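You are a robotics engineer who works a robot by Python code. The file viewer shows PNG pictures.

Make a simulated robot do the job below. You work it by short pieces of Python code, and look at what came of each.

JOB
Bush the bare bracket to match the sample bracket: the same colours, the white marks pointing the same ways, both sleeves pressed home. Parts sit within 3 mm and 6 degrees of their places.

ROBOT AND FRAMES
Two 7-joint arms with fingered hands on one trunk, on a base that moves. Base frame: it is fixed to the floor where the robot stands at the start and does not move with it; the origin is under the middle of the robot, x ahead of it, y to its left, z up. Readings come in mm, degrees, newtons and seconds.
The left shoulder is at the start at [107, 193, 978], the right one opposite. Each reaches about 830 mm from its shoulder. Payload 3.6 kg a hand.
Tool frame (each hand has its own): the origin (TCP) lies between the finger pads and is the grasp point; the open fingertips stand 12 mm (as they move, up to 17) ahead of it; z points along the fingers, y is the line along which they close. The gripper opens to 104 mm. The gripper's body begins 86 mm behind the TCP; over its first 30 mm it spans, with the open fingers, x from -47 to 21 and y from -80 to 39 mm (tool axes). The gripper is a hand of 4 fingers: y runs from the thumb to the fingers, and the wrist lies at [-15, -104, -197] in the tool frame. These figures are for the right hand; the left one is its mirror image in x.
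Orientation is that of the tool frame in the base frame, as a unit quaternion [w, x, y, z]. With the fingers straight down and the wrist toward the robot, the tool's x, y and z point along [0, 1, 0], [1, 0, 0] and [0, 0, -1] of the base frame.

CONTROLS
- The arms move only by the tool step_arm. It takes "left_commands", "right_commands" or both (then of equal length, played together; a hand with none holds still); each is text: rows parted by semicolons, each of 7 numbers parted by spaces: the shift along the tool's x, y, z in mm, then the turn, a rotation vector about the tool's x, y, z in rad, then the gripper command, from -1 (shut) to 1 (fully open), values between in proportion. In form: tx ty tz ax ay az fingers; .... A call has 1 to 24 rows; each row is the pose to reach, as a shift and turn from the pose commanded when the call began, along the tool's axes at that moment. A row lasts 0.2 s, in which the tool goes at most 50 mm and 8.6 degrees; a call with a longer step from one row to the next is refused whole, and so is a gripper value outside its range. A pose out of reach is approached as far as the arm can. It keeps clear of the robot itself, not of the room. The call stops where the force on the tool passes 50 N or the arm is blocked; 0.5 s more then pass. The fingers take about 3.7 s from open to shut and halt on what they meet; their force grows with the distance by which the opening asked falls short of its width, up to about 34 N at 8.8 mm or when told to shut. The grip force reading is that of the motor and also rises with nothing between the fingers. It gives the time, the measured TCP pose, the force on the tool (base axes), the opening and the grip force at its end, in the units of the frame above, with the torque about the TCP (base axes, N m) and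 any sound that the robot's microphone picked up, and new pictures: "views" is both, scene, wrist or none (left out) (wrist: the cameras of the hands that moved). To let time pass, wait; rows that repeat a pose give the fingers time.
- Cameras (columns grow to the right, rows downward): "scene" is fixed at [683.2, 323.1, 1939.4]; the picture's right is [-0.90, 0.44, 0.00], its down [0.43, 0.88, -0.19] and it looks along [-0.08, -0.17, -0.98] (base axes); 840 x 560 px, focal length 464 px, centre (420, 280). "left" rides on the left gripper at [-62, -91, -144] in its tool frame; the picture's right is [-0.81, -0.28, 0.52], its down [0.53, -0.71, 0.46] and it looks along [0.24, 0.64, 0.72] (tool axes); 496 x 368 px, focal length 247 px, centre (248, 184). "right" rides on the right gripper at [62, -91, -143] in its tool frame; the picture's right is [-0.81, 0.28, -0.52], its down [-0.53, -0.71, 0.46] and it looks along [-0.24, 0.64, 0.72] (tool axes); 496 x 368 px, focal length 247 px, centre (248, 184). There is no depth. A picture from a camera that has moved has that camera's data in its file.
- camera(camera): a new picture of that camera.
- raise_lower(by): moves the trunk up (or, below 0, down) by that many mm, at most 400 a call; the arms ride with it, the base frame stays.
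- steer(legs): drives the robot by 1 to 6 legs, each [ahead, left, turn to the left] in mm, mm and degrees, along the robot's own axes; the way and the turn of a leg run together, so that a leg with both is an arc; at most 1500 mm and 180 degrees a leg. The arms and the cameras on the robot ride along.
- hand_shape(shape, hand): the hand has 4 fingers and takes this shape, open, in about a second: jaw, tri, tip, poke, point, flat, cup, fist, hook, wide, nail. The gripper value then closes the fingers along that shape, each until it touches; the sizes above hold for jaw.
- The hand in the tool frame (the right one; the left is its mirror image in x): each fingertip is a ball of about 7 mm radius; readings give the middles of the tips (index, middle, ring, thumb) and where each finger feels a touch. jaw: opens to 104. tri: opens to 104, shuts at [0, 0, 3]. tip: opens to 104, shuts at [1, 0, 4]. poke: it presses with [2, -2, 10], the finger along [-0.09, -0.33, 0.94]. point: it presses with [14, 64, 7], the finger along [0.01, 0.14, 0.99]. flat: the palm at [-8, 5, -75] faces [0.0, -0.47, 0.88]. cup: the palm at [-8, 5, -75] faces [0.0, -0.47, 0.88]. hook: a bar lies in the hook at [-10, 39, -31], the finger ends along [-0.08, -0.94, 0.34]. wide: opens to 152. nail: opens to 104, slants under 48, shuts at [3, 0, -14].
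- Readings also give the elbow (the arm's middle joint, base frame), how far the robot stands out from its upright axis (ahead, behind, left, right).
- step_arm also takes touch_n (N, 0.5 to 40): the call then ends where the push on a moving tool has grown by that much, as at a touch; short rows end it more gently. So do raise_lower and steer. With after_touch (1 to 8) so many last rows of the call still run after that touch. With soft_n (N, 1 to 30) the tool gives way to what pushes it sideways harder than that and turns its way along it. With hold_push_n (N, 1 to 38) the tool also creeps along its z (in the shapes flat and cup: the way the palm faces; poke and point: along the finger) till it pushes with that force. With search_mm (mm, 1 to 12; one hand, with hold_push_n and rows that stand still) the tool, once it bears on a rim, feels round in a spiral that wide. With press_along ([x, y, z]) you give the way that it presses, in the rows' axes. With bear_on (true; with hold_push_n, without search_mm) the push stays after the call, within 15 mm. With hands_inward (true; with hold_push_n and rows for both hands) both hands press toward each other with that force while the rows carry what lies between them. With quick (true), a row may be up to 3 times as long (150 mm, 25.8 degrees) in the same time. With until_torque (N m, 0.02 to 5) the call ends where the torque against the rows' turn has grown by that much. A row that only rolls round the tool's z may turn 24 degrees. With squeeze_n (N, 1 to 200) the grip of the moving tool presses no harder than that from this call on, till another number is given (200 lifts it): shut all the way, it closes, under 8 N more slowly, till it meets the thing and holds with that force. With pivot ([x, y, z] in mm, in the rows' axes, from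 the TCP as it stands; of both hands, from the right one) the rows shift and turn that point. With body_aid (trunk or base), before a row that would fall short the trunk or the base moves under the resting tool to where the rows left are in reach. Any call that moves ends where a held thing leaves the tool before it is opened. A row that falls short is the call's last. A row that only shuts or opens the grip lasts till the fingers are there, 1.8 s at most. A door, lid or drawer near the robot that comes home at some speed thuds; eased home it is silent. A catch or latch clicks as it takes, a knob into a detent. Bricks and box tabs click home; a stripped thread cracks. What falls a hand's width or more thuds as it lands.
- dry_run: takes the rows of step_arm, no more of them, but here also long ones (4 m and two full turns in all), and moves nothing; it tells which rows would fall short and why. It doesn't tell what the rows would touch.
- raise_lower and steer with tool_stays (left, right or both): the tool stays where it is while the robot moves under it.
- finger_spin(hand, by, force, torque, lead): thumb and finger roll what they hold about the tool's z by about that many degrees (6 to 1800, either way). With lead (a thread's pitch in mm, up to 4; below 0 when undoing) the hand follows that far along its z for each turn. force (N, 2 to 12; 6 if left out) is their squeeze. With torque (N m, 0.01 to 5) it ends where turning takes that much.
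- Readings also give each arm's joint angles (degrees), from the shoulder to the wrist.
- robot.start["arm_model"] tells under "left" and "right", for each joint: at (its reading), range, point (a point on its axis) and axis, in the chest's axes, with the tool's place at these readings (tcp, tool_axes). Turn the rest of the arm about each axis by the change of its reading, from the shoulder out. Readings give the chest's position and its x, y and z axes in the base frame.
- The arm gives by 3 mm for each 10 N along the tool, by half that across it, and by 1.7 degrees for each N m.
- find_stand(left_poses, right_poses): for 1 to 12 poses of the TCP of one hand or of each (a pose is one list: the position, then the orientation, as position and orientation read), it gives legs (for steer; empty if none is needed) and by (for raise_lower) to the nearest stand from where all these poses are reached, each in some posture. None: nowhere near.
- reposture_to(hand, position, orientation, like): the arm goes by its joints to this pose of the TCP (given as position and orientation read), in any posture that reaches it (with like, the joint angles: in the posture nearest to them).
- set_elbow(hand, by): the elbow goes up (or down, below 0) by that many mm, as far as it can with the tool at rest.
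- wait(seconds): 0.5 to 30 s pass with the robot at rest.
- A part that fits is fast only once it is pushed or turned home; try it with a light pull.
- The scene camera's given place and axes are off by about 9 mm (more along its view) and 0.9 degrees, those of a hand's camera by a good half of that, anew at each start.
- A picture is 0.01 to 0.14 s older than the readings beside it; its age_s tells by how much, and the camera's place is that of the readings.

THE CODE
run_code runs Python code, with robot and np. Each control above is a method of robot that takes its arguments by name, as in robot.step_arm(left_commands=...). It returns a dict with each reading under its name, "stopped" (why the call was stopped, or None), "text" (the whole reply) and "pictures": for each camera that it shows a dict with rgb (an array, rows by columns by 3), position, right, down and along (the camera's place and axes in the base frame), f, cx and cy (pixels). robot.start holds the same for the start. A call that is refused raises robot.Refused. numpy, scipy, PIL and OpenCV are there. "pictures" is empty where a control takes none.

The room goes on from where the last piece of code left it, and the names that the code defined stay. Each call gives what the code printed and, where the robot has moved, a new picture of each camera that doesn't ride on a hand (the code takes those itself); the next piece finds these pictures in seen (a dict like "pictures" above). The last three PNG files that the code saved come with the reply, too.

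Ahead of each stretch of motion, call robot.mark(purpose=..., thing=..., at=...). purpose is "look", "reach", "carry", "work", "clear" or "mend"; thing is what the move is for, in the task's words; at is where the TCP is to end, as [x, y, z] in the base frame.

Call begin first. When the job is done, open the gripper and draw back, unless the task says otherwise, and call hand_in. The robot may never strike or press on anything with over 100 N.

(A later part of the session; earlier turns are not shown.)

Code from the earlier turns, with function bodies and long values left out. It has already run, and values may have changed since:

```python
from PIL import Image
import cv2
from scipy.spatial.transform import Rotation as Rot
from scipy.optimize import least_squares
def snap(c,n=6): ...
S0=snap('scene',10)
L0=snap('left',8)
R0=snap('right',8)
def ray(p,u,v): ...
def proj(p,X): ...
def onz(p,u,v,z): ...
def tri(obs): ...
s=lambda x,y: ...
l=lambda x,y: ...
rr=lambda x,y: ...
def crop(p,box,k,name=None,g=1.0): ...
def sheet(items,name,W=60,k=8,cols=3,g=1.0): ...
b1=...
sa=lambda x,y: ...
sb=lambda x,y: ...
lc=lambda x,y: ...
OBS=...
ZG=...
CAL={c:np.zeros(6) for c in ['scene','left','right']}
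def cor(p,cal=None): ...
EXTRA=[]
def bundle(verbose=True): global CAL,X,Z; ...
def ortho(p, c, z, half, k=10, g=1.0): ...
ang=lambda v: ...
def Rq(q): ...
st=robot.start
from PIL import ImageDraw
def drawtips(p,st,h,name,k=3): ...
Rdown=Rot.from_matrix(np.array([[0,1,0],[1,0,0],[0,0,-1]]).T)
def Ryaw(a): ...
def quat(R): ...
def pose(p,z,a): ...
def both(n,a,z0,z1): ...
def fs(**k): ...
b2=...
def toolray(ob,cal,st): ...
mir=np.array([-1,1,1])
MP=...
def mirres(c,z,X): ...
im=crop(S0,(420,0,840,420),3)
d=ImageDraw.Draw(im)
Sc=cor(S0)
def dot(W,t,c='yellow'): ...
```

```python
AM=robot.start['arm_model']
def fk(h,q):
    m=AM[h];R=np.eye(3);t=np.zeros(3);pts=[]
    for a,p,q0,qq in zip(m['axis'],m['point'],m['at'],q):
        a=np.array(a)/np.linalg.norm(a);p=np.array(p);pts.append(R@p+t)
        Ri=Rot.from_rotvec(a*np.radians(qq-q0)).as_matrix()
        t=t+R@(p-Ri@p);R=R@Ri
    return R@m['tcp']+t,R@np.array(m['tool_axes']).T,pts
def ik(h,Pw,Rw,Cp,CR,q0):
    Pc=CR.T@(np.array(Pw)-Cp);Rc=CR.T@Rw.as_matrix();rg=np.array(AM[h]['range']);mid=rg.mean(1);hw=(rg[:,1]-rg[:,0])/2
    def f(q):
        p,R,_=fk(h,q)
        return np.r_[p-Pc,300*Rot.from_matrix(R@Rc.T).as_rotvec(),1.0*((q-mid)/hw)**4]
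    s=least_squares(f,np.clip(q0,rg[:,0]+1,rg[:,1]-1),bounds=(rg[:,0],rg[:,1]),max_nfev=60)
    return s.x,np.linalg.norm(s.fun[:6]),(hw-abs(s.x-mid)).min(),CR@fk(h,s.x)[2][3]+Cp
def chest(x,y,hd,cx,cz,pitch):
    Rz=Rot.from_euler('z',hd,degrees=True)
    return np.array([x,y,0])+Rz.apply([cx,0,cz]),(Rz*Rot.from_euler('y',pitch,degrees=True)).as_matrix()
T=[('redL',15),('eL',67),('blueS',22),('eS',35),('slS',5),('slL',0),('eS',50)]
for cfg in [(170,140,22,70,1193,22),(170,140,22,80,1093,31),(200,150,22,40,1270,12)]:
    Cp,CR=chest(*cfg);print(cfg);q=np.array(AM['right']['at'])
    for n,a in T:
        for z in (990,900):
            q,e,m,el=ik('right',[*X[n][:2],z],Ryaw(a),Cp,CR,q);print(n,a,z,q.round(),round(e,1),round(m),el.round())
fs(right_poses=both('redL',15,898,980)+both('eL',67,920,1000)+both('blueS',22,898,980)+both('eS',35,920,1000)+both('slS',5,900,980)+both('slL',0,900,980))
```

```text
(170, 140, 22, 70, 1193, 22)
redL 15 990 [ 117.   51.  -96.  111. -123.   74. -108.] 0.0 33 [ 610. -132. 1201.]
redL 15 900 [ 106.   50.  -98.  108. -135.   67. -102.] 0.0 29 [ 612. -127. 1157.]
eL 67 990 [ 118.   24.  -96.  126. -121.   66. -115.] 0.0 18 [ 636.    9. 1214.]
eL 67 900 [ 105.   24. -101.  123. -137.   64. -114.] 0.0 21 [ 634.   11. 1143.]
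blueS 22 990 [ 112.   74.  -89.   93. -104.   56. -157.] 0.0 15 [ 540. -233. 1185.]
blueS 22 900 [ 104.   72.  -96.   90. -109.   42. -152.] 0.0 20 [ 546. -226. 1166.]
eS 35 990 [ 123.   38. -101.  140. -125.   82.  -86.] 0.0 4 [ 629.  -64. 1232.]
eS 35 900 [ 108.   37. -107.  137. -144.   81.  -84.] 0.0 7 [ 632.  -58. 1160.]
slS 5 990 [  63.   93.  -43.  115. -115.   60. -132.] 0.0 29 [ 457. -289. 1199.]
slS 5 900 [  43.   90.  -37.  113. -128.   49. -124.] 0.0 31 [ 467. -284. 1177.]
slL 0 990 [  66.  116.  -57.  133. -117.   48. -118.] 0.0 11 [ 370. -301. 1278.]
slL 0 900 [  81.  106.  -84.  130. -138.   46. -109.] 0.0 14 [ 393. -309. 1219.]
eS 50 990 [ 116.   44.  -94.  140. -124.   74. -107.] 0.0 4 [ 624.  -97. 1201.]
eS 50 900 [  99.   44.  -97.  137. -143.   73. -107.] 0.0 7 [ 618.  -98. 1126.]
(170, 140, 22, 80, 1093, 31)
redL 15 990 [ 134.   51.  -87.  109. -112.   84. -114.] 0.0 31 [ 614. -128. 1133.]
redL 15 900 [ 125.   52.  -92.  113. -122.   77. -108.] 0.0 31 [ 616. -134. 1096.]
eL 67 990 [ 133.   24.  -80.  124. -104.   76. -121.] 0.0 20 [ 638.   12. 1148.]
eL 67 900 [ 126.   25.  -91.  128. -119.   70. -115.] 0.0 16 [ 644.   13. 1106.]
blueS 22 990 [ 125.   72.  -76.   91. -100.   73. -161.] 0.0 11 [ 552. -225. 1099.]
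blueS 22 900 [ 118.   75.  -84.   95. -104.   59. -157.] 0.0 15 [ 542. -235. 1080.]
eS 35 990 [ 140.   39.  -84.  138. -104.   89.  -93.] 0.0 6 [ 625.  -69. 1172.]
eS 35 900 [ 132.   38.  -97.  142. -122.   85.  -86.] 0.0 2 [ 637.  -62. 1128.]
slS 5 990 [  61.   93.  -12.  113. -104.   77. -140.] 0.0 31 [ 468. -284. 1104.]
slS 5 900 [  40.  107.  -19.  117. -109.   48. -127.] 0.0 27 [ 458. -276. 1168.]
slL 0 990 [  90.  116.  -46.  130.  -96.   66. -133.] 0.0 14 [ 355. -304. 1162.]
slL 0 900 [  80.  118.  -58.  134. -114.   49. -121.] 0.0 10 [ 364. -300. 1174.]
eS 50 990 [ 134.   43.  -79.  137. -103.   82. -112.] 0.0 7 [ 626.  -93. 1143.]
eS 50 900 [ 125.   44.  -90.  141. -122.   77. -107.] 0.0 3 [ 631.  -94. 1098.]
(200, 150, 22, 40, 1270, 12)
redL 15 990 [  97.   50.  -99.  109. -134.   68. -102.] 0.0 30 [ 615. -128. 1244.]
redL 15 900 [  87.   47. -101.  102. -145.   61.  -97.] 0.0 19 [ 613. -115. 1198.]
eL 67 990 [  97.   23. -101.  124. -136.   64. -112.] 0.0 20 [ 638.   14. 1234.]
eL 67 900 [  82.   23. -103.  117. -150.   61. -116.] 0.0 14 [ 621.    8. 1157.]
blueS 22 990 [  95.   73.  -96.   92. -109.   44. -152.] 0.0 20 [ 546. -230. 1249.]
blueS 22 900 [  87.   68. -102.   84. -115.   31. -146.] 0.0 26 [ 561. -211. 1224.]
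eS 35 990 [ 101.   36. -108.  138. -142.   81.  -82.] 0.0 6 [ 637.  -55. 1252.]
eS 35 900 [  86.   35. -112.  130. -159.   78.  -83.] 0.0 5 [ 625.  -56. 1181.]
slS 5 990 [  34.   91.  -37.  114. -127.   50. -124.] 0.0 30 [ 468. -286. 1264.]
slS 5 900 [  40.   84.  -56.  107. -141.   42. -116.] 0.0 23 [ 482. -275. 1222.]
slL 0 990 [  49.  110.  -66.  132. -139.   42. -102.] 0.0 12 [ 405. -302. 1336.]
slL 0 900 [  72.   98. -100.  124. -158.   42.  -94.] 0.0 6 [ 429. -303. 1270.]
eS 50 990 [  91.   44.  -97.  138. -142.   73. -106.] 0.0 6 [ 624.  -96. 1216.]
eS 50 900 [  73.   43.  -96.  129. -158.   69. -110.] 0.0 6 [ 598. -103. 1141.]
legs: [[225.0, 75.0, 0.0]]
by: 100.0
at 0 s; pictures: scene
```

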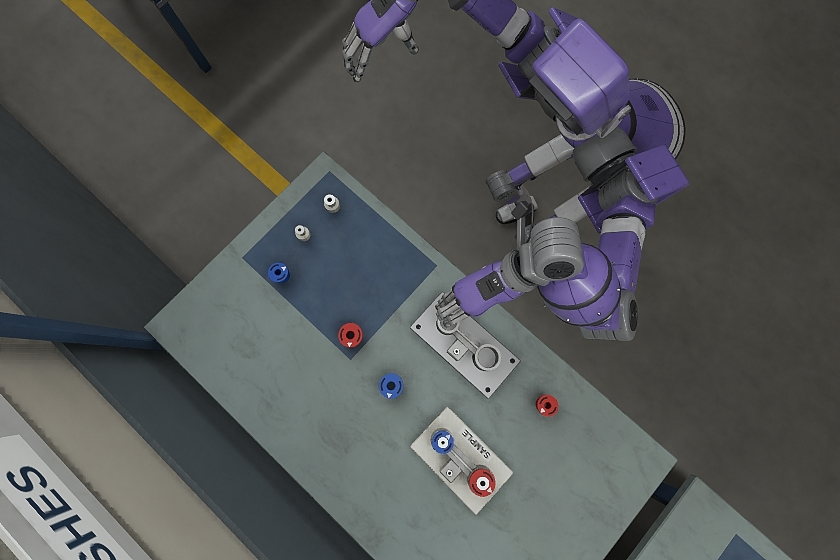

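```python
T=[('redL',15),('eL',67),('blueS',20),('eS',33),('slS',0),('slL',0),('eS',50)]
for cfg in [(130,130,15,70,1193,22),(130,130,22,70,1193,22),(160,130,10,70,1193,22),(130,130,15,30,1193,15),(150,140,15,30,1193,15),(150,140,15,70,1193,22)]:
    Cp,CR=chest(*cfg);print(cfg);q=np.array(AM['right']['at']);o=[]
    for n,a in T:
        for z in (990,900):
            q,e,m,el=ik('right',[*X[n][:2],z],Ryaw(a),Cp,CR,q);o.append((n,round(e,1),round(m),round(q[3])))
    print(' '.join(f'{n}:{e}/{m}/{q}' for n,e,m,q in o))
print(onz(cor(S0),490,180,480))
```

```text
(130, 130, 15, 70, 1193, 22)
redL:0.0/45/93 redL:0.0/35/91 eL:0.0/31/113 eL:0.0/34/110 blueS:0.0/12/75 blueS:0.0/15/73 eS:0.0/17/127 eS:0.0/20/124 slS:0.0/41/103 slS:0.0/36/101 slL:0.0/21/123 slL:0.0/23/121 eS:0.0/18/126 eS:0.0/21/123
(130, 130, 22, 70, 1193, 22)
redL:0.0/43/100 redL:0.0/33/98 eL:0.0/25/119 eL:0.0/28/116 blueS:0.0/13/81 blueS:0.0/17/79 eS:0.0/11/133 eS:0.0/14/130 slS:0.0/37/107 slS:0.0/36/105 slL:0.0/18/126 slL:0.0/21/123 eS:0.0/12/132 eS:0.0/15/129
(160, 130, 10, 70, 1193, 22)
redL:0.0/45/96 redL:0.0/34/94 eL:0.0/31/113 eL:0.0/31/110 blueS:0.0/17/81 blueS:0.0/21/78 eS:0.0/16/128 eS:0.0/19/125 slS:0.0/36/108 slS:0.0/34/105 slL:0.0/17/127 slL:0.0/19/125 eS:0.0/17/127 eS:0.0/20/124
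(130, 130, 15, 30, 1193, 15)
redL:0.0/48/81 redL:0.0/40/79 eL:0.0/39/105 eL:0.0/37/102 blueS:0.0/4/61 blueS:0.0/4/57 eS:0.0/25/119 eS:0.0/27/116 slS:0.0/41/93 slS:0.0/40/91 slL:0.0/29/115 slL:0.0/31/113 eS:0.0/26/118 eS:0.0/29/115
(150, 140, 15, 30, 1193, 15)
redL:0.0/47/88 redL:0.0/37/86 eL:0.0/34/110 eL:0.0/37/107 blueS:0.0/8/69 blueS:0.0/9/66 eS:0.0/20/124 eS:0.0/23/121 slS:0.0/42/98 slS:0.0/38/96 slL:0.0/25/119 slL:0.0/28/116 eS:0.0/21/123 eS:0.0/24/120
(150, 140, 15, 70, 1193, 22)
redL:0.0/44/100 redL:0.0/33/97 eL:0.0/26/118 eL:0.0/29/115 blueS:0.0/15/82 blueS:0.0/18/79 eS:0.0/12/132 eS:0.0/15/129 slS:0.0/36/108 slS:0.0/35/105 slL:0.0/17/127 slL:0.0/20/124 eS:0.0/13/131 eS:0.0/16/128
[ 185.36 -130.04  480.  ]
at 0 s; pictures: none, as the robot has not moved
```

```python
robot.mark(purpose='reach',thing='large red bush',at=[779,190,899])
r=robot.raise_lower(by=190,tool_stays='right');print(r['text'])
def snapc(c,n=6):
    p=snap(c,n);p['cam']=c;return p
```

```text
time: 3.5
left_position: [545.5, 249.9, 1302.4]
left_orientation: [-0.001, 0.707, 0.707, 0.0]
left_contact_force: [0.6, -0.4, 0.3]
left_wrist_torque: [0.03, -0.02, 0.03]
left_finger_gap: 103.5
left_finger_force: 0.1
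left_shape: jaw
left_fingertips: [[-5.9, 58.6, 3.2], [10.9, 59.0, 3.6], [27.6, 59.6, 0.2], [0.0, -58.7, 1.8]]
left_joint angles: [136.9, 37.8, -47.4, 77.0, 66.7, -115.3, 28.3]
left_elbow: [311.1, 368.8, 1260.4]
right_position: [499.8, -196.2, 1182.6]
right_orientation: [0.001, 0.708, 0.706, 0.0]
right_contact_force: [0.3, -0.2, -0.2]
right_wrist_torque: [0.0, 0.0, 0.01]
right_finger_gap: 103.8
right_finger_force: 0.0
right_shape: jaw
right_fingertips: [[6.3, 57.8, 3.4], [-10.2, 59.3, 4.0], [-28.3, 57.7, -0.8], [-0.1, -59.2, 2.1]]
right_joint angles: [141.0, 54.1, -75.2, 110.5, -97.0, 95.6, -125.1]
right_elbow: [258.7, -429.0, 1246.4]
trunk travel left (down, up): [-397.0, 140.0]
robot x, y, heading: [-1.7, 4.2, 0.1]
stands out: [621.0, 260.0, 444.0, 500.0]
chest position: [54.2, -0.4, 1171.2]
chest axes: [[0.8778, 0.0, -0.4791], [0.0, 1.0, 0.0], [0.4791, 0.0, 0.8778]]
at 3 s; pictures: scene
```

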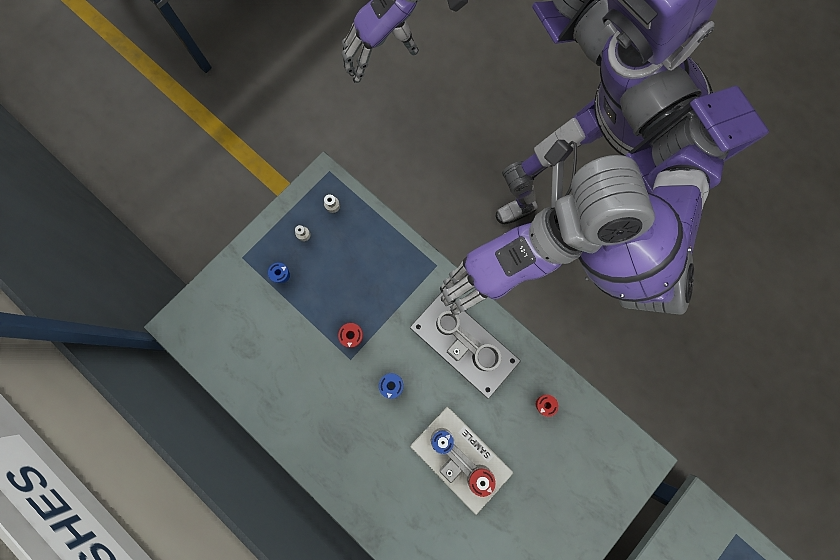

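```python
S1=snapc('scene',6);L1=snapc('left',6);st1=r
r=robot.steer(legs=[[170,115,15]]);print(r['text']);st=r
R2=snapc('right',8);S2=snapc('scene',4);L2=snapc('left',6);st2=r
crop(R2,(0,0,496,368),3,'a.png');crop(L2,(0,0,496,368),3,'b.png')
```

```text
time: 5.7
left_position: [612.0, 517.1, 1303.8]
left_orientation: [0.0, 0.61, 0.793, -0.001]
left_contact_force: [-0.5, 0.4, 0.5]
left_wrist_torque: [0.02, -0.02, 0.01]
left_finger_gap: 103.5
left_finger_force: 0.1
left_shape: jaw
left_fingertips: [[-5.9, 58.6, 3.2], [10.9, 59.0, 3.6], [27.6, 59.6, 0.2], [0.0, -58.7, 1.8]]
left_joint angles: [136.9, 37.8, -47.4, 77.1, 66.7, -115.2, 28.3]
left_elbow: [358.3, 569.6, 1262.5]
right_position: [681.3, 74.8, 1183.7]
right_orientation: [0.001, 0.609, 0.793, 0.001]
right_contact_force: [-0.3, -0.6, 1.1]
right_wrist_torque: [-0.01, 0.03, -0.01]
right_finger_gap: 103.8
right_finger_force: 0.0
right_shape: jaw
right_fingertips: [[6.3, 57.8, 3.4], [-10.2, 59.3, 4.0], [-28.3, 57.7, -0.8], [-0.1, -59.2, 2.1]]
right_joint angles: [141.1, 54.2, -75.1, 110.5, -96.9, 95.7, -125.2]
right_elbow: [510.0, -209.6, 1244.7]
trunk travel left (down, up): [-395.0, 141.0]
robot x, y, heading: [154.1, 134.0, 15.1]
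stands out: [621.0, 260.0, 444.0, 500.0]
chest position: [202.8, 149.8, 1171.6]
chest axes: [[0.8483, 0.2262, -0.4788], [-0.2575, 0.9663, 0.0002], [0.4627, 0.1232, 0.8779]]
at 6 s; pictures: scene, a.png, b.png
```

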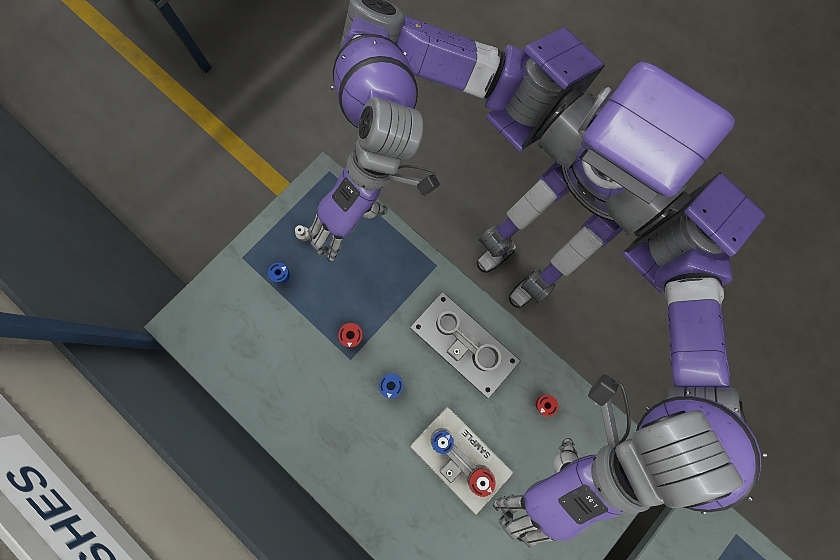

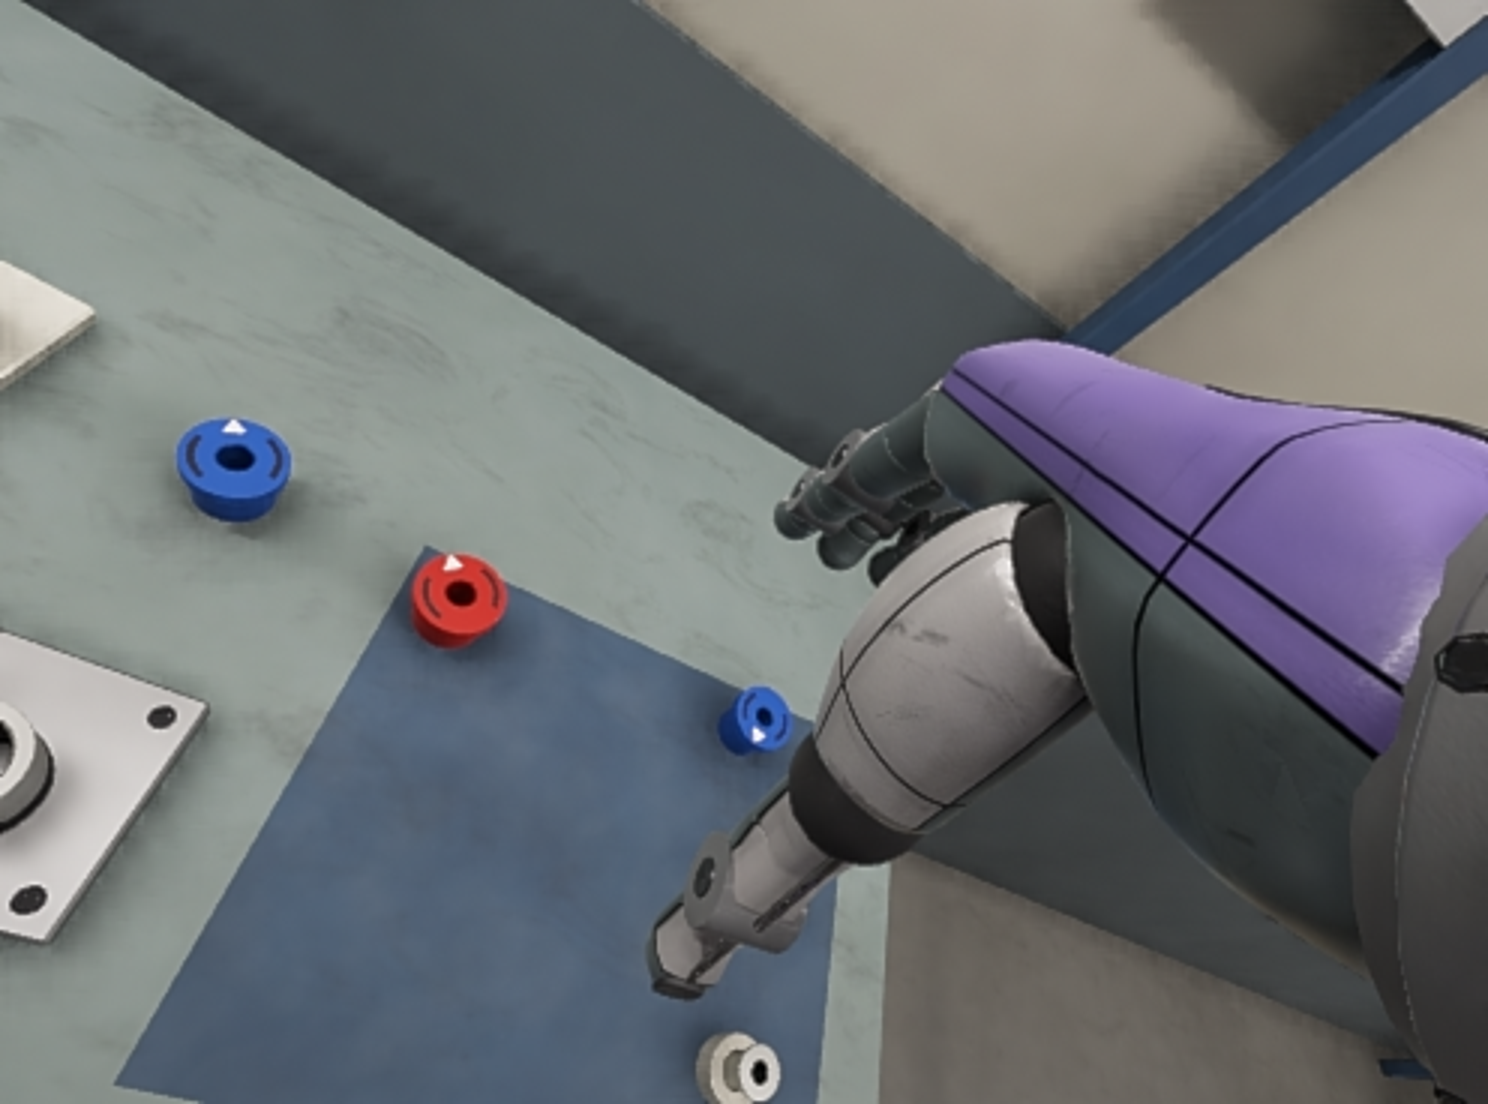

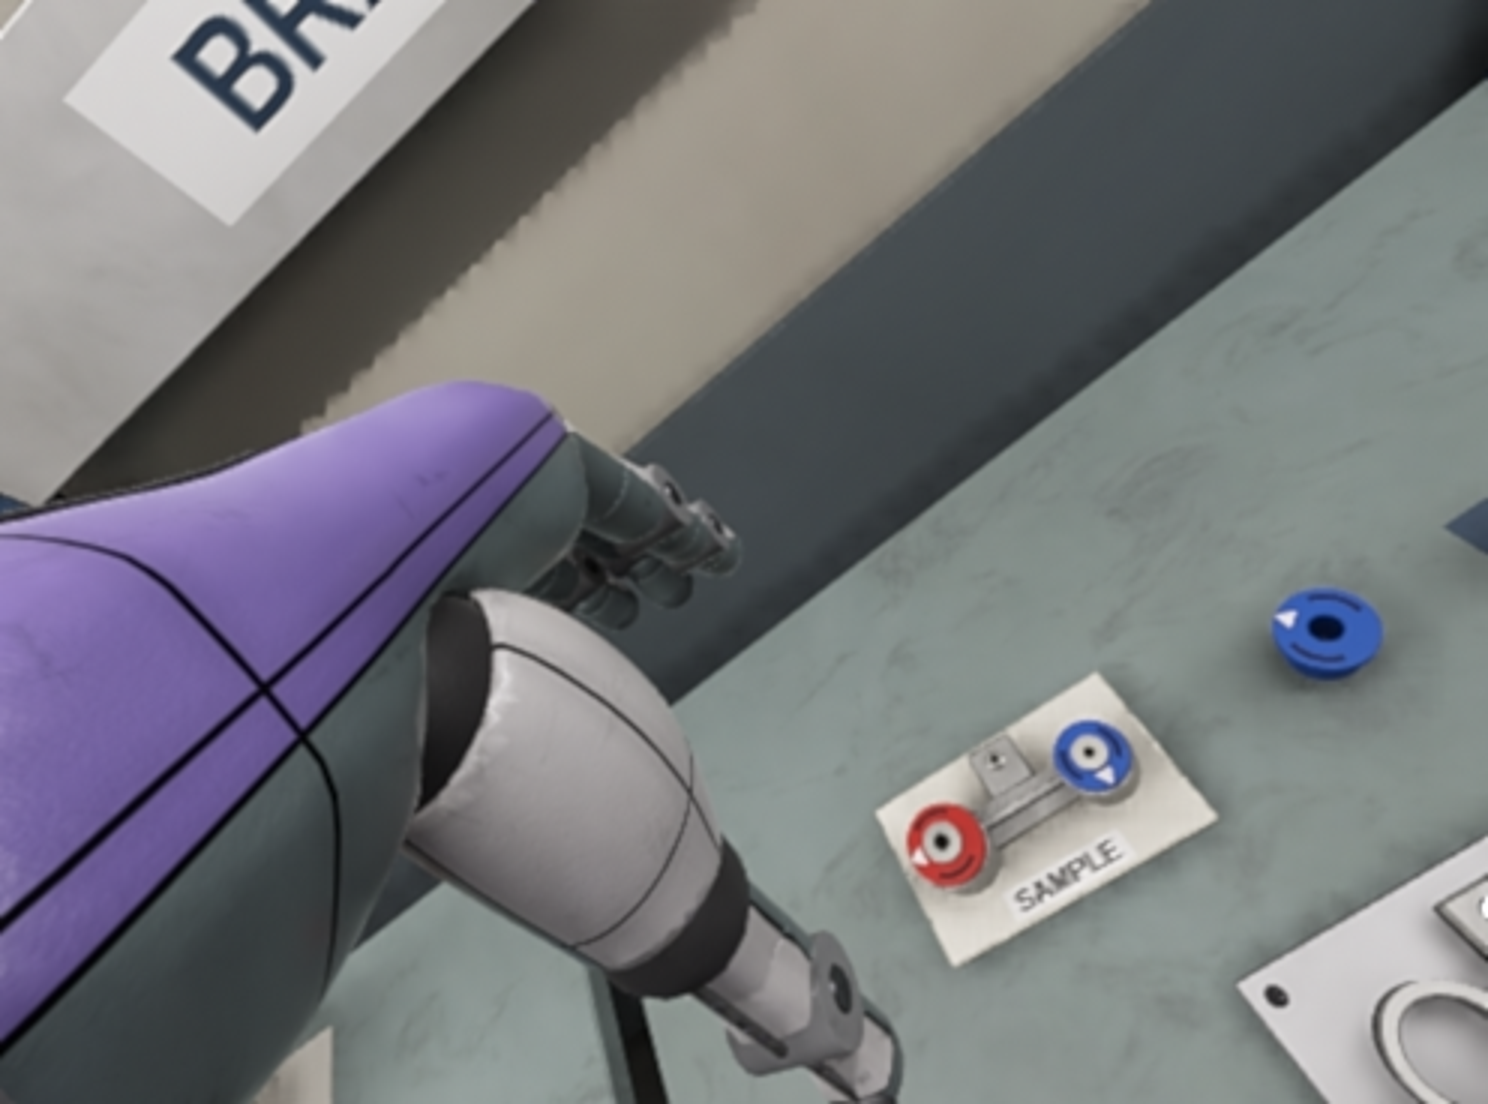

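```python
from scipy.ndimage import map_coordinates,gaussian_filter1d
def samp(p,q,W):
    uv=proj(q,W)-.5
    return np.stack([map_coordinates(p['img'][...,c],[uv[...,1],uv[...,0]],order=1,mode='nearest') for c in range(3)],-1),(uv[...,0]>1)&(uv[...,1]>1)&(uv[...,0]<p['img'].shape[1]-2)&(uv[...,1]<p['img'].shape[0]-2)
def circ(p,c,r,w=(1,1,1),sign=1,search=8,band=2.5,arc=(0,360),fixr=False):
    # edge where w.rgb grows outward (sign=1)
    q=cor(p);c=np.array(c,float);w=np.array(w,float)
    a=np.radians(np.linspace(arc[0],arc[1],72,endpoint=False));U=np.c_[np.cos(a),np.sin(a),0*a]
    if search:
        g=np.arange(-search,search+.1,.7);G=np.stack(np.meshgrid(g,g,[0]),-1).reshape(-1,1,3)
        dl=min(1.5,r*.45)
        so=samp(p,q,c+G+U*(r+dl))[0]@w;si=samp(p,q,c+G+U*(r-dl))[0]@w
        c=c+G[np.argmax(np.tanh(sign*(so-si)/(40*abs(w).sum())).mean(1)),0]
    for it in range(3):
        rs=np.arange(max(.3,r-band),r+band,.05)
        v,ok=samp(p,q,c+U[:,None,:]*rs[None,:,None]);v=v@w;ok=ok.all(1)
        mmpx=((c-q['position'])@q['along'])/q['f']
        gr=sign*gaussian_filter1d(v,max(2,.5*mmpx/.05),axis=1,order=1,mode='nearest');i=gr.argmax(1)
        ok&=(i>1)&(i<len(rs)-2)&(gr.max(1)>.25*np.median(gr.max(1)))
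        E=(c+U*rs[i][:,None])[ok,:2]
        so=least_squares(lambda x:np.r_[np.linalg.norm(E-x[:2],axis=1)-(r if fixr else x[2]),1e-3*(x[2]-r)],[c[0],c[1],r],loss='cauchy',f_scale=.3)
        c[:2]=so.x[:2];r=r if fixr else so.x[2]
    return c,r,np.median(abs(so.fun)),int(ok.sum())
def blob(p,c,rad=8):
    q=cor(p);c=np.array(c,float)
    for it in range(3):
        g=np.arange(-rad,rad+.01,.2);G=np.stack(np.meshgrid(g,g,[0]),-1).reshape(-1,3);G=G[np.linalg.norm(G,axis=1)<rad]
        v=samp(p,q,c+G)[0].min(-1);hi=np.percentile(v,97);lo=np.percentile(v,25);m=v>lo+.55*(hi-lo)
        c=c+G[m].mean(0)
    return c
SPEC={'redL':(9.3,(1,0,0),1),'blueL':(9.3,(0,0,1),1),'blueS':(7.3,(0,0,1),1),'h1':(5.7,(1,1,1),1),'h2':(5.7,(1,1,1),1),'h3':(5.7,(1,1,1),1),'h4':(5.7,(1,1,1),1),
'slL':(5.3,(1,1,1),1),'slS':(3.7,(1,1,1),1),'sRed':(5.3,(1,1,1),1),'sBlue':(3.7,(1,1,1),1),'lug':(3,(1,1,1),1)}
def add(p,names,search=8):
    for n in names:
        r0,w,sg=SPEC[n]
        c,r,e,k=circ(p,X[n],r0,w,sg,search=search)
        print(n,c,'d',(c-X[n])[:2],round(r,2),round(e,2),k)
        OBS[n]=[o for o in OBS[n] if o[0] is not p]+[(p,*proj(cor(p),c))]
add(S0,['redL','blueL','blueS','h1','h3','h4','slL','slS','sRed','sBlue','lug'],2)
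add(S2,['h2']);add(L0,['redL','blueL','blueS','h1','h2'],2);add(R0,['redL','blueS','slL'],2)
add(R2,['redL','blueL','blueS','h1','h2','slL']);add(L2,['blueL','sRed','sBlue','h4']);add(L1,['redL','blueS','h2','slL'])
b3=sheet([(R2,426/3,546/3),(R2,114/3,1083/3),(R2,209/3,706/3),(R2,45/3,938/3),(R2,95/3,313/3),(L2,1444/3,526/3),(L2,1096/3,672/3),(L2,1218/3,818/3),(L2,954/3,968/3),(L2,1237/3,985/3)],'a.png',W=24,k=12,cols=5,g=.8)
crop(S2,(405,285,525,405),11,'b.png');crop(L1,(0,0,496,368),2,'c.png')
```

```text
redL [779.48 189.25 902.68] d [ 0.24 -0.06] 9.25 0.19 72
blueL [745.67 328.6  902.68] d [0.17 0.03] 9.23 0.15 72
blueS [868.16 -12.72 902.68] d [0.24 0.19] 7.06 0.15 72
h1 [634.67 237.8  880.42] d [0.2  0.06] 5.58 0.24 72
h3 [478.38 399.59 880.42] d [0.08 0.22] 5.58 0.2 72
h4 [557.79 431.15 880.42] d [-0.03  0.28] 5.41 0.22 72
slL [ 691.74 -118.16  906.62] d [-0.32  0.23] 5.27 0.19 72
slS [783.8  -81.9  906.62] d [0.19 0.11] 3.39 0.21 72
sRed [659.62 589.09 920.36] d [0.12 0.3 ] 5.21 0.2 72
sBlue [696.91 481.05 920.36] d [-0.16  0.14] 3.13 0.11 72
lug [584.96 325.93 915.14] d [-0.01  0.32] 2.48 0.17 72
h2 [555.43 206.31 880.42] d [-0.09 -0.19] 5.63 0.25 72
redL [778.88 189.73 902.68] d [-0.35  0.43] 8.08 0.12 72
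blueL [745.45 328.83 902.68] d [-0.05  0.25] 8.13 0.15 72
blueS [867.45 -12.62 902.68] d [-0.47  0.29] 6.4 0.18 72
h1 [634.39 237.97 880.42] d [-0.07  0.23] 5.42 0.1 72
h2 [555.43 206.59 880.42] d [-0.09  0.1 ] 5.28 0.05 72
redL [778.94 188.91 902.68] d [-0.3 -0.4] 8.64 0.22 72
blueS [866.63 -12.76 902.68] d [-1.29  0.14] 6.39 0.23 72
slL [ 692.28 -118.59  906.62] d [ 0.23 -0.2 ] 4.92 0.11 72
redL [782.58 188.88 902.68] d [ 3.35 -0.43] 8.63 0.19 72
blueL [748.91 327.98 902.68] d [ 3.41 -0.59] 8.84 0.14 72
blueS [871.71 -13.   902.68] d [ 3.78 -0.1 ] 6.53 0.22 72
h1 [638.23 237.01 880.42] d [ 3.76 -0.73] 5.62 0.1 72
h2 [559.15 205.6  880.42] d [ 3.64 -0.9 ] 5.58 0.1 63
slL [ 695.25 -119.85  906.62] d [ 3.19 -1.46] 5.33 0.1 72
blueL [746.9  327.98 902.68] d [ 1.4  -0.59] 8.57 0.07 72
sRed [660.54 589.7  920.36] d [1.04 0.91] 4.65 0.08 72
sBlue [698.23 481.49 920.36] d [1.16 0.57] 2.75 0.05 72
h4 [558.21 431.08 880.42] d [0.39 0.21] 5.19 0.05 72
redL [777.02 189.2  902.68] d [-2.22 -0.11] 8.0 0.1 72
blueS [865.77 -13.36 902.68] d [-2.16 -0.45] 6.14 0.13 72
h2 [552.82 206.42 880.42] d [-2.69 -0.08] 4.96 0.08 72
slL [ 688.26 -120.09  906.62] d [-3.8 -1.7] 5.3 0.0 0
at 6 s; pictures: a.png, b.png, c.png
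```

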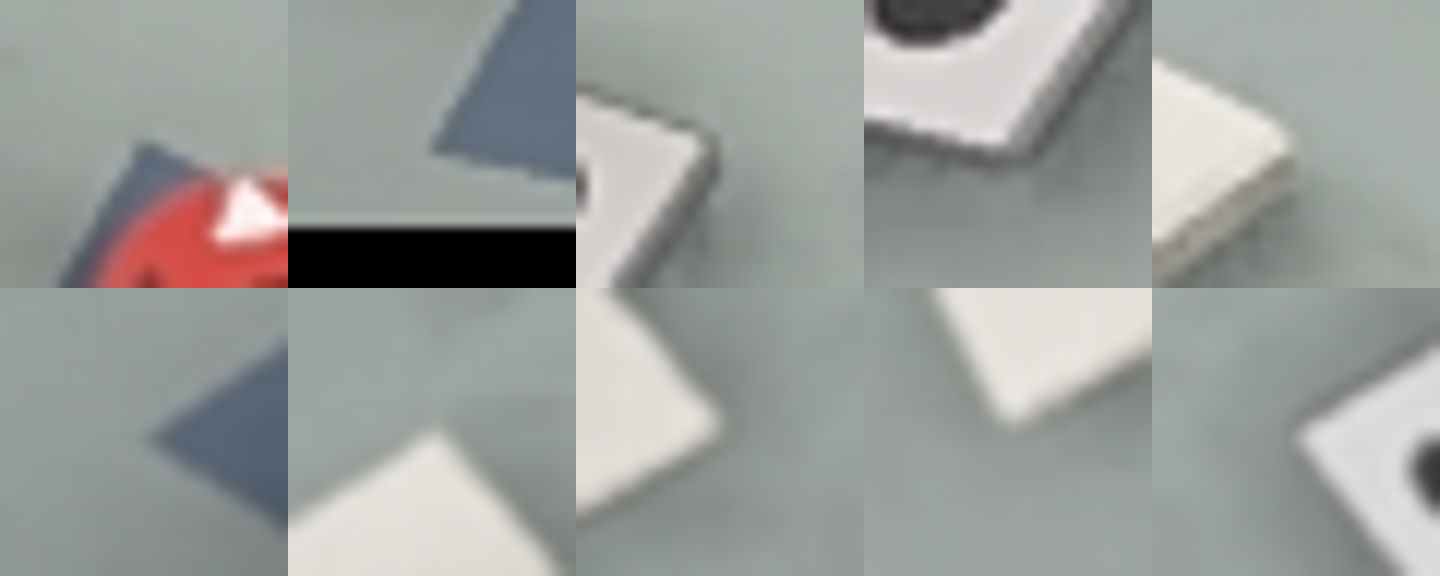

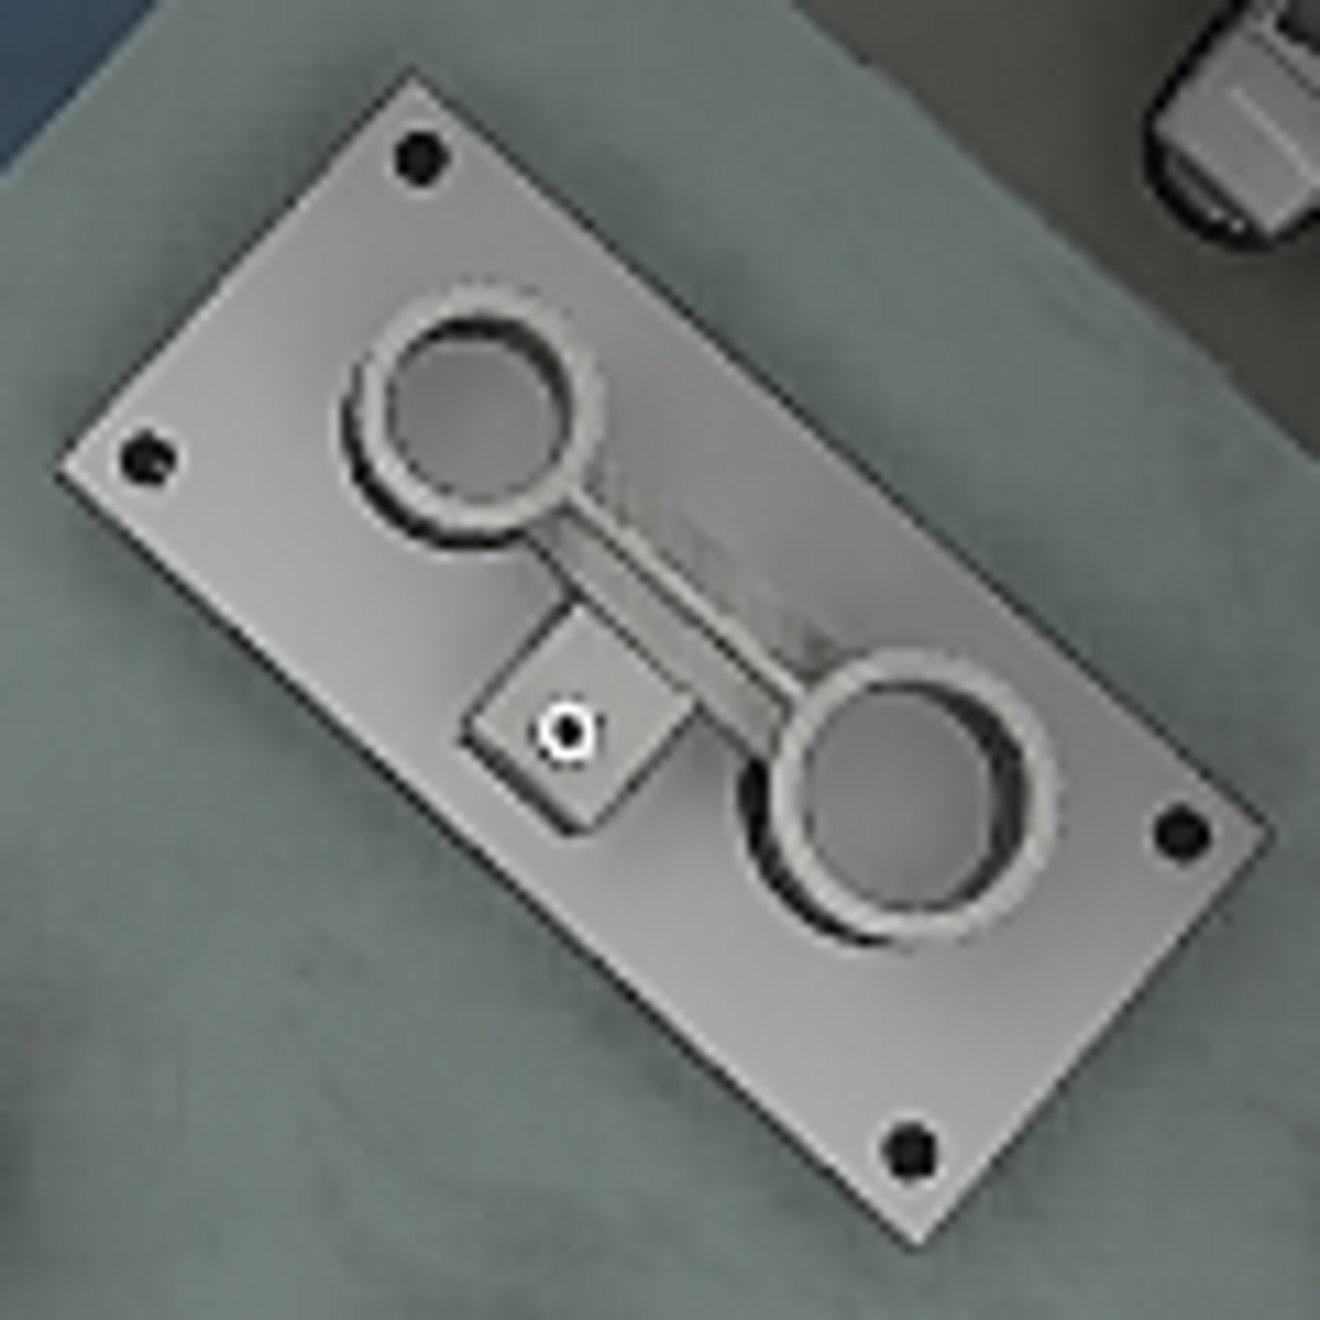

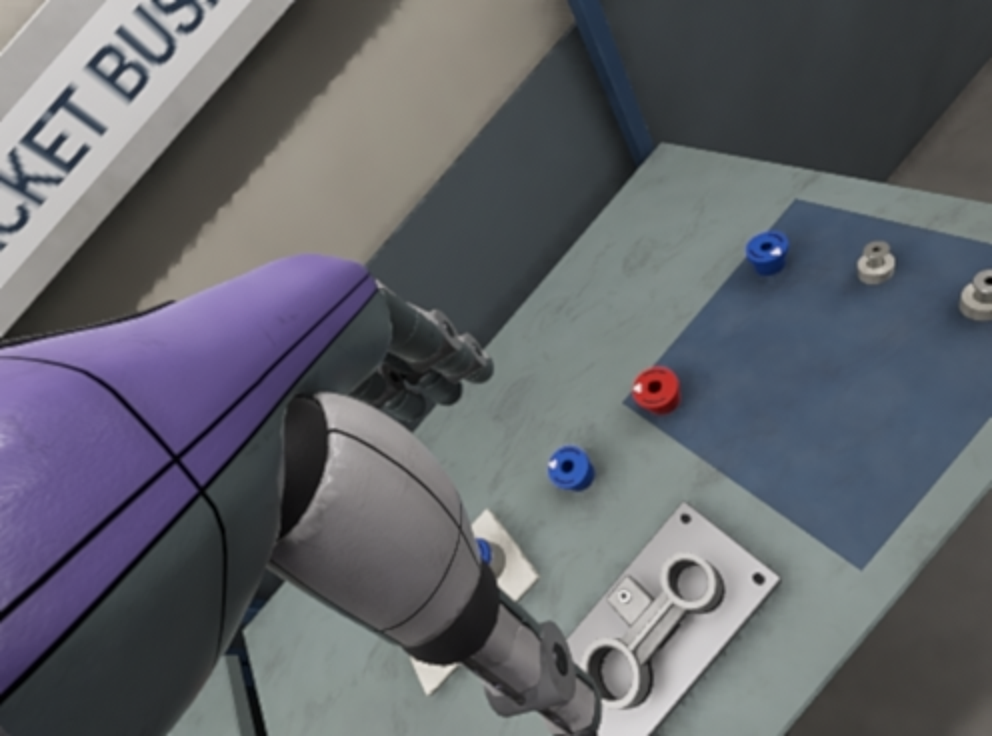

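```python
OBS['slL']=[o for o in OBS['slL'] if o[0] is not L1]
add(L1,['blueL','h1'],5)
OBS['C']+=[b3(141,138),b3(143,438)];OBS['D']+=[b3(428,153)];OBS['P1']+=[b3(711,137)];OBS['P2']+=[b3(1006,151)];OBS['P4']+=[b3(1294,435)]
OBS['sP']+=[b3(1009,432)];OBS['sP2']=[sa(58,510),b3(1293,141),b3(437,426)];OBS['sP3']=[sa(463,72),b3(727,428)];ZG.update(sP2='sP',sP3='sP',slug='slug')
SPEC['eS']=(19,(1,1,1),1);SPEC['eL']=(23,(1,1,1),1)
OBS['eS']=[];OBS['eL']=[]
add(S2,['eS','eL'],2);add(L0,['eS'],2);add(L1,['eS','eL'],4)
PV={}
def cor(p,cal=None,pv=None):
    c=(cal or CAL)[p['cam']]+(PV if pv is None else pv).get(id(p),0)
    if 'M' not in p:
        M=np.stack([p['right'],p['down'],p['along']],1);U,_,Vt=np.linalg.svd(M);p['M']=U@Vt
    M=p['M'];M2=M@Rot.from_rotvec(np.radians(c[3:])).as_matrix()
    q=dict(p);q['position']=np.array(p['position'])+M@c[:3];q['right'],q['down'],q['along']=M2.T
    return q
def bundle(verbose=True):
    global CAL,X,Z,PV
    names=list(OBS);gs=sorted(set(ZG.get(n,n) for n in names))
    views={id(o[0]):o[0] for n in names for o in OBS[n]};hv=[i for i in views if views[i]['cam']!='scene']
    x0=np.concatenate([CAL[c] for c in ['scene','left','right']]+[[Z.get(g,900.) for g in gs]]+[X[n][:2] if n in X else onz(*OBS[n][0][:3],900)[:2] for n in names]+[PV.get(i,np.zeros(6)) for i in hv])
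    D={i:[(k,o[1],o[2],o[3] if len(o)>3 else (0.15 if o[0]['cam']=='scene' else 0.3)) for k,n in enumerate(names) for o in OBS[n] if id(o[0])==i] for i in views}
    D={i:np.array(v) for i,v in D.items()}
    def unpack(x):
        cal={c:x[6*i:6*i+6] for i,c in enumerate(['scene','left','right'])}
        z=dict(zip(gs,x[18:18+len(gs)]));o=18+len(gs);o2=o+2*len(names)
        return cal,z,{n:np.array([x[o+2*i],x[o+2*i+1],z[ZG.get(n,n)]]) for i,n in enumerate(names)},{i:x[o2+6*k:o2+6*k+6] for k,i in enumerate(hv)}
    def res(x):
        cal,z,XX,pv=unpack(x);A=np.array([XX[n] for n in names])
        r=[cal['scene']/[5,5,9,.55,.55,.55],cal['left']/[3,3,5,.32,.32,.32],cal['right']/[3,3,5,.32,.32,.32],(x[18:18+len(gs)]-900)/100]+[v/[.4,.4,.4,.08,.08,.08] for v in pv.values()]
        for i,d in D.items(): r.append(((proj(cor(views[i],cal,pv),A[d[:,0].astype(int)])-d[:,1:3])/d[:,3:]).ravel())
        for f in EXTRA: r.append(np.atleast_1d(f(cal,z,XX)))
        return np.concatenate(r)
    sol=least_squares(res,x0,loss='soft_l1',f_scale=2,x_scale='jac',max_nfev=25,ftol=1e-5)
    CAL,Z,X,PV=unpack(sol.x)
    sd=unpack(np.sqrt(np.diag(np.linalg.inv(sol.jac.T@sol.jac))))
    if verbose:
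        for n in names: print(n,X[n],sd[2][n],np.round([np.linalg.norm(proj(cor(o[0]),X[n])-o[1:3]) for o in OBS[n]],1))
    print(round(sol.cost,1),CAL,'\nsd',sd[0],'\n',{k:(round(float(Z[k]),1),round(float(sd[1][k]),1)) for k in Z});print('pv',np.array(list(PV.values())))
    return sd
def toolray(ob,cal,st):
    p,u,v=ob[:3];h=p['cam'];o,d=ray(cor(p,cal,{}),u,v);R=Rq(st[h+'_orientation']).inv()
    return R.apply(o-st[h+'_position']),R.apply(d)
sd=bundle()
from scipy.spatial.transform import Slerp
CMD={'right':(np.array(st['right_position']),Rq(st['right_orientation']))}
def rows_to(way,h='right'):
    p0,R0_=CMD[h];out=[]
    for p,R,g in way:
        out.append(' '.join(f'{v:.4f}' for v in [*R0_.inv().apply(np.array(p)-p0),*(R0_.inv()*R).as_rotvec(),g]))
    return '; '.join(out)
def path(ctrl,R1,g0,g1=None,n=None,h='right',step=38,rot=(0,1)):
    # Bezier from the commanded pose, eased
    p0,R0_=CMD[h];C=np.array([p0]+[np.array(c,float) for c in ctrl])
    def bez(t):
        Q=C.copy()
        while len(Q)>1: Q=Q[:-1]*(1-t)+Q[1:]*t
        return Q[0]
    ts=np.linspace(0,1,200);B=np.array([bez(t) for t in ts]);L=np.r_[0,np.cumsum(np.linalg.norm(np.diff(B,axis=0),axis=1))]+1e-6*ts
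    A=np.degrees((R0_.inv()*R1).magnitude())
    n=n or max(2,int(np.ceil(max(L[-1]/step,A/7.5/(rot[1]-rot[0]))*1.3)))
    sl=Slerp([0,1],Rot.concatenate([R0_,R1]));way=[]
    for i in range(1,n+1):
        u=i/n;e=.5*u+.5*(3*u*u-2*u**3)
        way.append((bez(np.interp(e*L[-1],L,ts)),sl(np.clip((e-rot[0])/(rot[1]-rot[0]),0,1)),g0 if g1 is None else g0+(g1-g0)*u))
    return way
def show(r,h='right'):
    R=Rq(r[h+'_orientation'])
    print('t',r['time'],'stop',r['stopped'],'pos',r[h+'_position'],'yaw/tilt',(R*Rdown.inv()).as_euler('zyx',degrees=True),'F',r[h+'_contact_force'],'T',r[h+'_wrist_torque'],'gap',r[h+'_finger_gap'],'grip',r[h+'_finger_force'])
    print('\n'.join(x for x in r['text'].split('\n') if not x.startswith(('left_','time','right_position','right_orient','right_contact_force:','right_wrist','right_finger_gap','right_finger_force','chest axes','stands','robot x','trunk'))))
def go(way,h='right',**k):
    global st
    r=robot.step_arm(**{h+'_commands':rows_to(way,h)},**k);st=r
    if r['stopped'] or 'hold_push_n' in k or 'soft_n' in k: CMD[h]=(np.array(r[h+'_position']),Rq(r[h+'_orientation']))
    else: CMD[h]=(np.array(way[-1][0],float),way[-1][1])
    show(r,h);return r
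def dry(way,h='right'): print(robot.dry_run(**{h+'_commands':rows_to(way,h)})['text'])
at=lambda n,z:np.r_[X[n][:2],z]
dry([(at('redL',950),Ryaw(15),1),(at('redL',895),Ryaw(15),1),(at('redL',980),Ryaw(15),1),(at('eL',980),Ryaw(67),1),(at('eL',915),Ryaw(67),1),(at('eL',980),Ryaw(67),1),(at('blueS',960),Ryaw(15),1),(at('blueS',895),Ryaw(15),1),(at('eS',980),Ryaw(28),1),(at('eS',915),Ryaw(28),1),(at('slS',950),Ryaw(5),1),(at('slL',895),Ryaw(5),1)])
```

```text
blueL [743.29 328.9  902.68] d [-2.21  0.33] 8.04 0.09 72
h1 [632.03 237.87 880.42] d [-2.44  0.13] 4.87 0.1 72
eS [572.55 261.11 919.04] d [ 0.05 -0.24] 19.13 0.21 72
eL [530.12 366.9  919.04] d [ 0.2  -0.26] 23.02 0.16 72
eS [572.85 261.9  919.04] d [0.35 0.54] 18.43 0.15 72
eS [569.74 261.28 919.04] d [-2.76 -0.08] 18.75 0.15 72
eL [527.65 367.91 919.04] d [-2.27  0.75] 22.51 0.19 65
A [ 666.25 -207.36  860.83] [3.63 1.25 4.23] [0.1 0.3]
B [945.21 -97.57 860.83] [4.24 1.29 4.23] [0.  0.1 0. ]
C [813.64 237.48 860.83] [3.55 1.11 4.23] [0.2 0.5 0.2 0.2]
D [534.42 127.45 860.83] [3.02 0.69 4.23] [0.1 0.2 0.2]
T1 [ 658.35 -261.81  860.83] [3.71 1.44 4.23] [0.2 1.4]
T2 [1212.2   -44.03  860.83] [5.15 1.71 4.23] [0.1 0.5 0.2]
P1 [657.99 232.2  874.47] [3.19 0.89 4.2 ] [0.2 0.6 0.3]
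P2 [554.07 190.67 874.47] [3.   0.74 4.2 ] [0.5 0.1 0.4]
h1 [640.56 239.36 876.22] [3.14 0.87 4.17] [0.  0.1 0.1 0.1]
h2 [560.65 207.93 876.22] [3.01 0.76 4.17] [0.1 0.  0.1 0.1]
h3 [483.5  403.14 876.22] [2.83 1.17 4.17] [0.]
h4 [563.71 434.73 876.22] [2.92 1.26 4.17] [0. 0.]
P3 [466.11 410.78 874.47] [2.82 1.18 4.2 ] [0.]
P4 [571.03 452.26 874.47] [2.93 1.31 4.2 ] [0.1 0.2]
lug [590.66 328.32 910.9 ] [2.97 1.02 4.09] [0.2 0.1]
redL [786.15 189.97 899.29] [3.47 0.97 4.07] [0.1 0.2 0.1 0.2 0. ]
blueS [874.92 -14.12 899.29] [3.87 1.08 4.07] [0.1 0.1 0.3 0.2 0.1]
mredL [796.67 207.63 899.29] [3.49 1.03 4.07] [0.1 0.1 0.2]
mblueS [859.14 -16.61 899.29] [3.84 1.06 4.07] [0.1 0.1 0.3]
slS [789.6  -83.6  902.96] [3.73 1.   4.06] [0.1 0.3 0.1]
slL [ 696.6  -120.07  902.96] [3.53 0.98 4.06] [0.1 0.2 0.3]
blueL [752.7  330.6  899.29] [3.29 1.17 4.07] [0.  0.  0.1 0.  0.1]
mblueL [764.91 346.63 899.29] [3.32 1.23 4.07] [0.1 0.3]
sRed [666.97 593.6  916.75] [3.03 1.73 4.15] [0.2 0.1 0.1]
sBlue [704.15 484.65 916.75] [3.11 1.46 4.15] [0.1 0.2]
sP [595.51 616.29 869.9 ] [2.95 1.77 4.21] [0.2 0.3 0.3]
slug [720.12 548.26 900.  ] [  4.52  21.41 100.  ] [0.]
eS [577.84 263.17 916.13] [2.98 0.86 4.07] [0.  0.2 0.3]
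eL [535.52 369.99 916.13] [2.87 1.06 4.07] [0.  0.1]
sP2 [773.31 466.72 869.9 ] [3.33 1.52 4.21] [0.1 0.2 0.8]
sP3 [661.59 427.04 869.9 ] [3.1  1.31 4.21] [0.2 0.5]
45.2 {'scene': array([-1.28,  1.75, -5.96,  0.12,  0.34,  0.07]), 'left': array([-2.34, -6.26,  9.83,  0.32, -0.16,  0.23]), 'right': array([-4.45,  3.02, -6.39,  0.13, -0.06,  0.38])} 
sd {'scene': array([3.2 , 3.1 , 3.56, 0.15, 0.17, 0.13]), 'left': array([1.78, 2.01, 3.7 , 0.13, 0.11, 0.1 ]), 'right': array([1.83, 1.96, 3.79, 0.12, 0.15, 0.11])} 
 {'bt': (899.3, 4.1), 'e': (916.1, 4.1), 'h': (876.2, 4.2), 'lug': (910.9, 4.1), 'mat': (860.8, 4.2), 'pl': (874.5, 4.2), 'sP': (869.9, 4.2), 'sl': (903.0, 4.1), 'slug': (900.0, 100.0), 'st': (916.8, 4.2)}
pv [[ 0.11  0.01  0.09 -0.01  0.06 -0.01]
 [ 0.04  0.17 -0.2  -0.05  0.05  0.01]
 [-0.06 -0.05 -0.26  0.02 -0.06  0.02]
 [ 0.08  0.03  0.2  -0.01 -0.02  0.01]
 [-0.05 -0.19  0.17  0.08 -0.03 -0.01]]
every row is in reach
right fingertips at the last pose, as now bent (base frame): [[754.0, -108.0, 892.0], [757.0, -125.0, 891.0], [758.0, -142.0, 895.0], [638.0, -125.0, 894.0]]
at 6 s; pictures: scene
```

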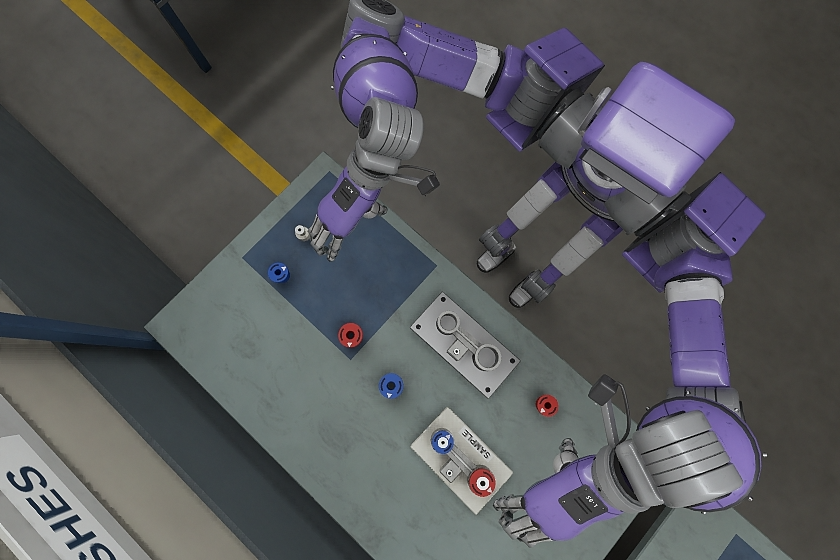

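```python
G=lambda mm: mm/52-1
robot.mark(purpose='reach',thing='large red bush',at=[786,190,897])
r=robot.hand_shape(shape='tri',hand='right');show(r)
r=go(path([at('redL',1040),at('redL',940)],Ryaw(15),1,G(80)))
R3=snapc('right',8);S3=snapc('scene',3);st3=r
drawtips(R3,r,'right','a.png')
```

```text
t 6.6 stop None pos [681.7, 75.3, 1183.7] yaw/tilt [14.95 -0.16  0.02] F [-0.1, 0.0, 0.7] T [0.01, 0.01, 0.01] gap 102.3 grip 0.0
right_shape: tri
right_fingertips: [[8.6, 57.6, 3.8], [-8.5, 59.3, 3.6], [-25.2, -6.9, -50.4], [-0.1, -59.3, 2.0]]
right_joint angles: [141.1, 54.2, -75.1, 110.5, -96.9, 95.7, -125.2]
right_elbow: [510.0, -209.6, 1244.7]
chest position: [203.1, 150.1, 1171.6]
t 9.3 stop None pos [787.7, 190.9, 940.7] yaw/tilt [14.95 -0.16  0.02] F [-0.5, 1.0, -0.3] T [0.01, 0.04, -0.01] gap 83.0 grip 0.1
right_shape: tri
right_fingertips: [[9.1, 47.0, 4.4], [-9.0, 46.7, 3.0], [-25.3, -6.8, -55.2], [-0.4, -47.8, 3.3]]
right_joint angles: [115.7, 35.6, -90.1, 92.0, -124.9, 69.1, -116.9]
right_elbow: [567.7, -114.6, 1146.9]
right joints allow a turn about the tool's z of: [100.0, -30.0]
chest position: [203.1, 150.1, 1171.7]
at 9 s; pictures: scene, a.png
```

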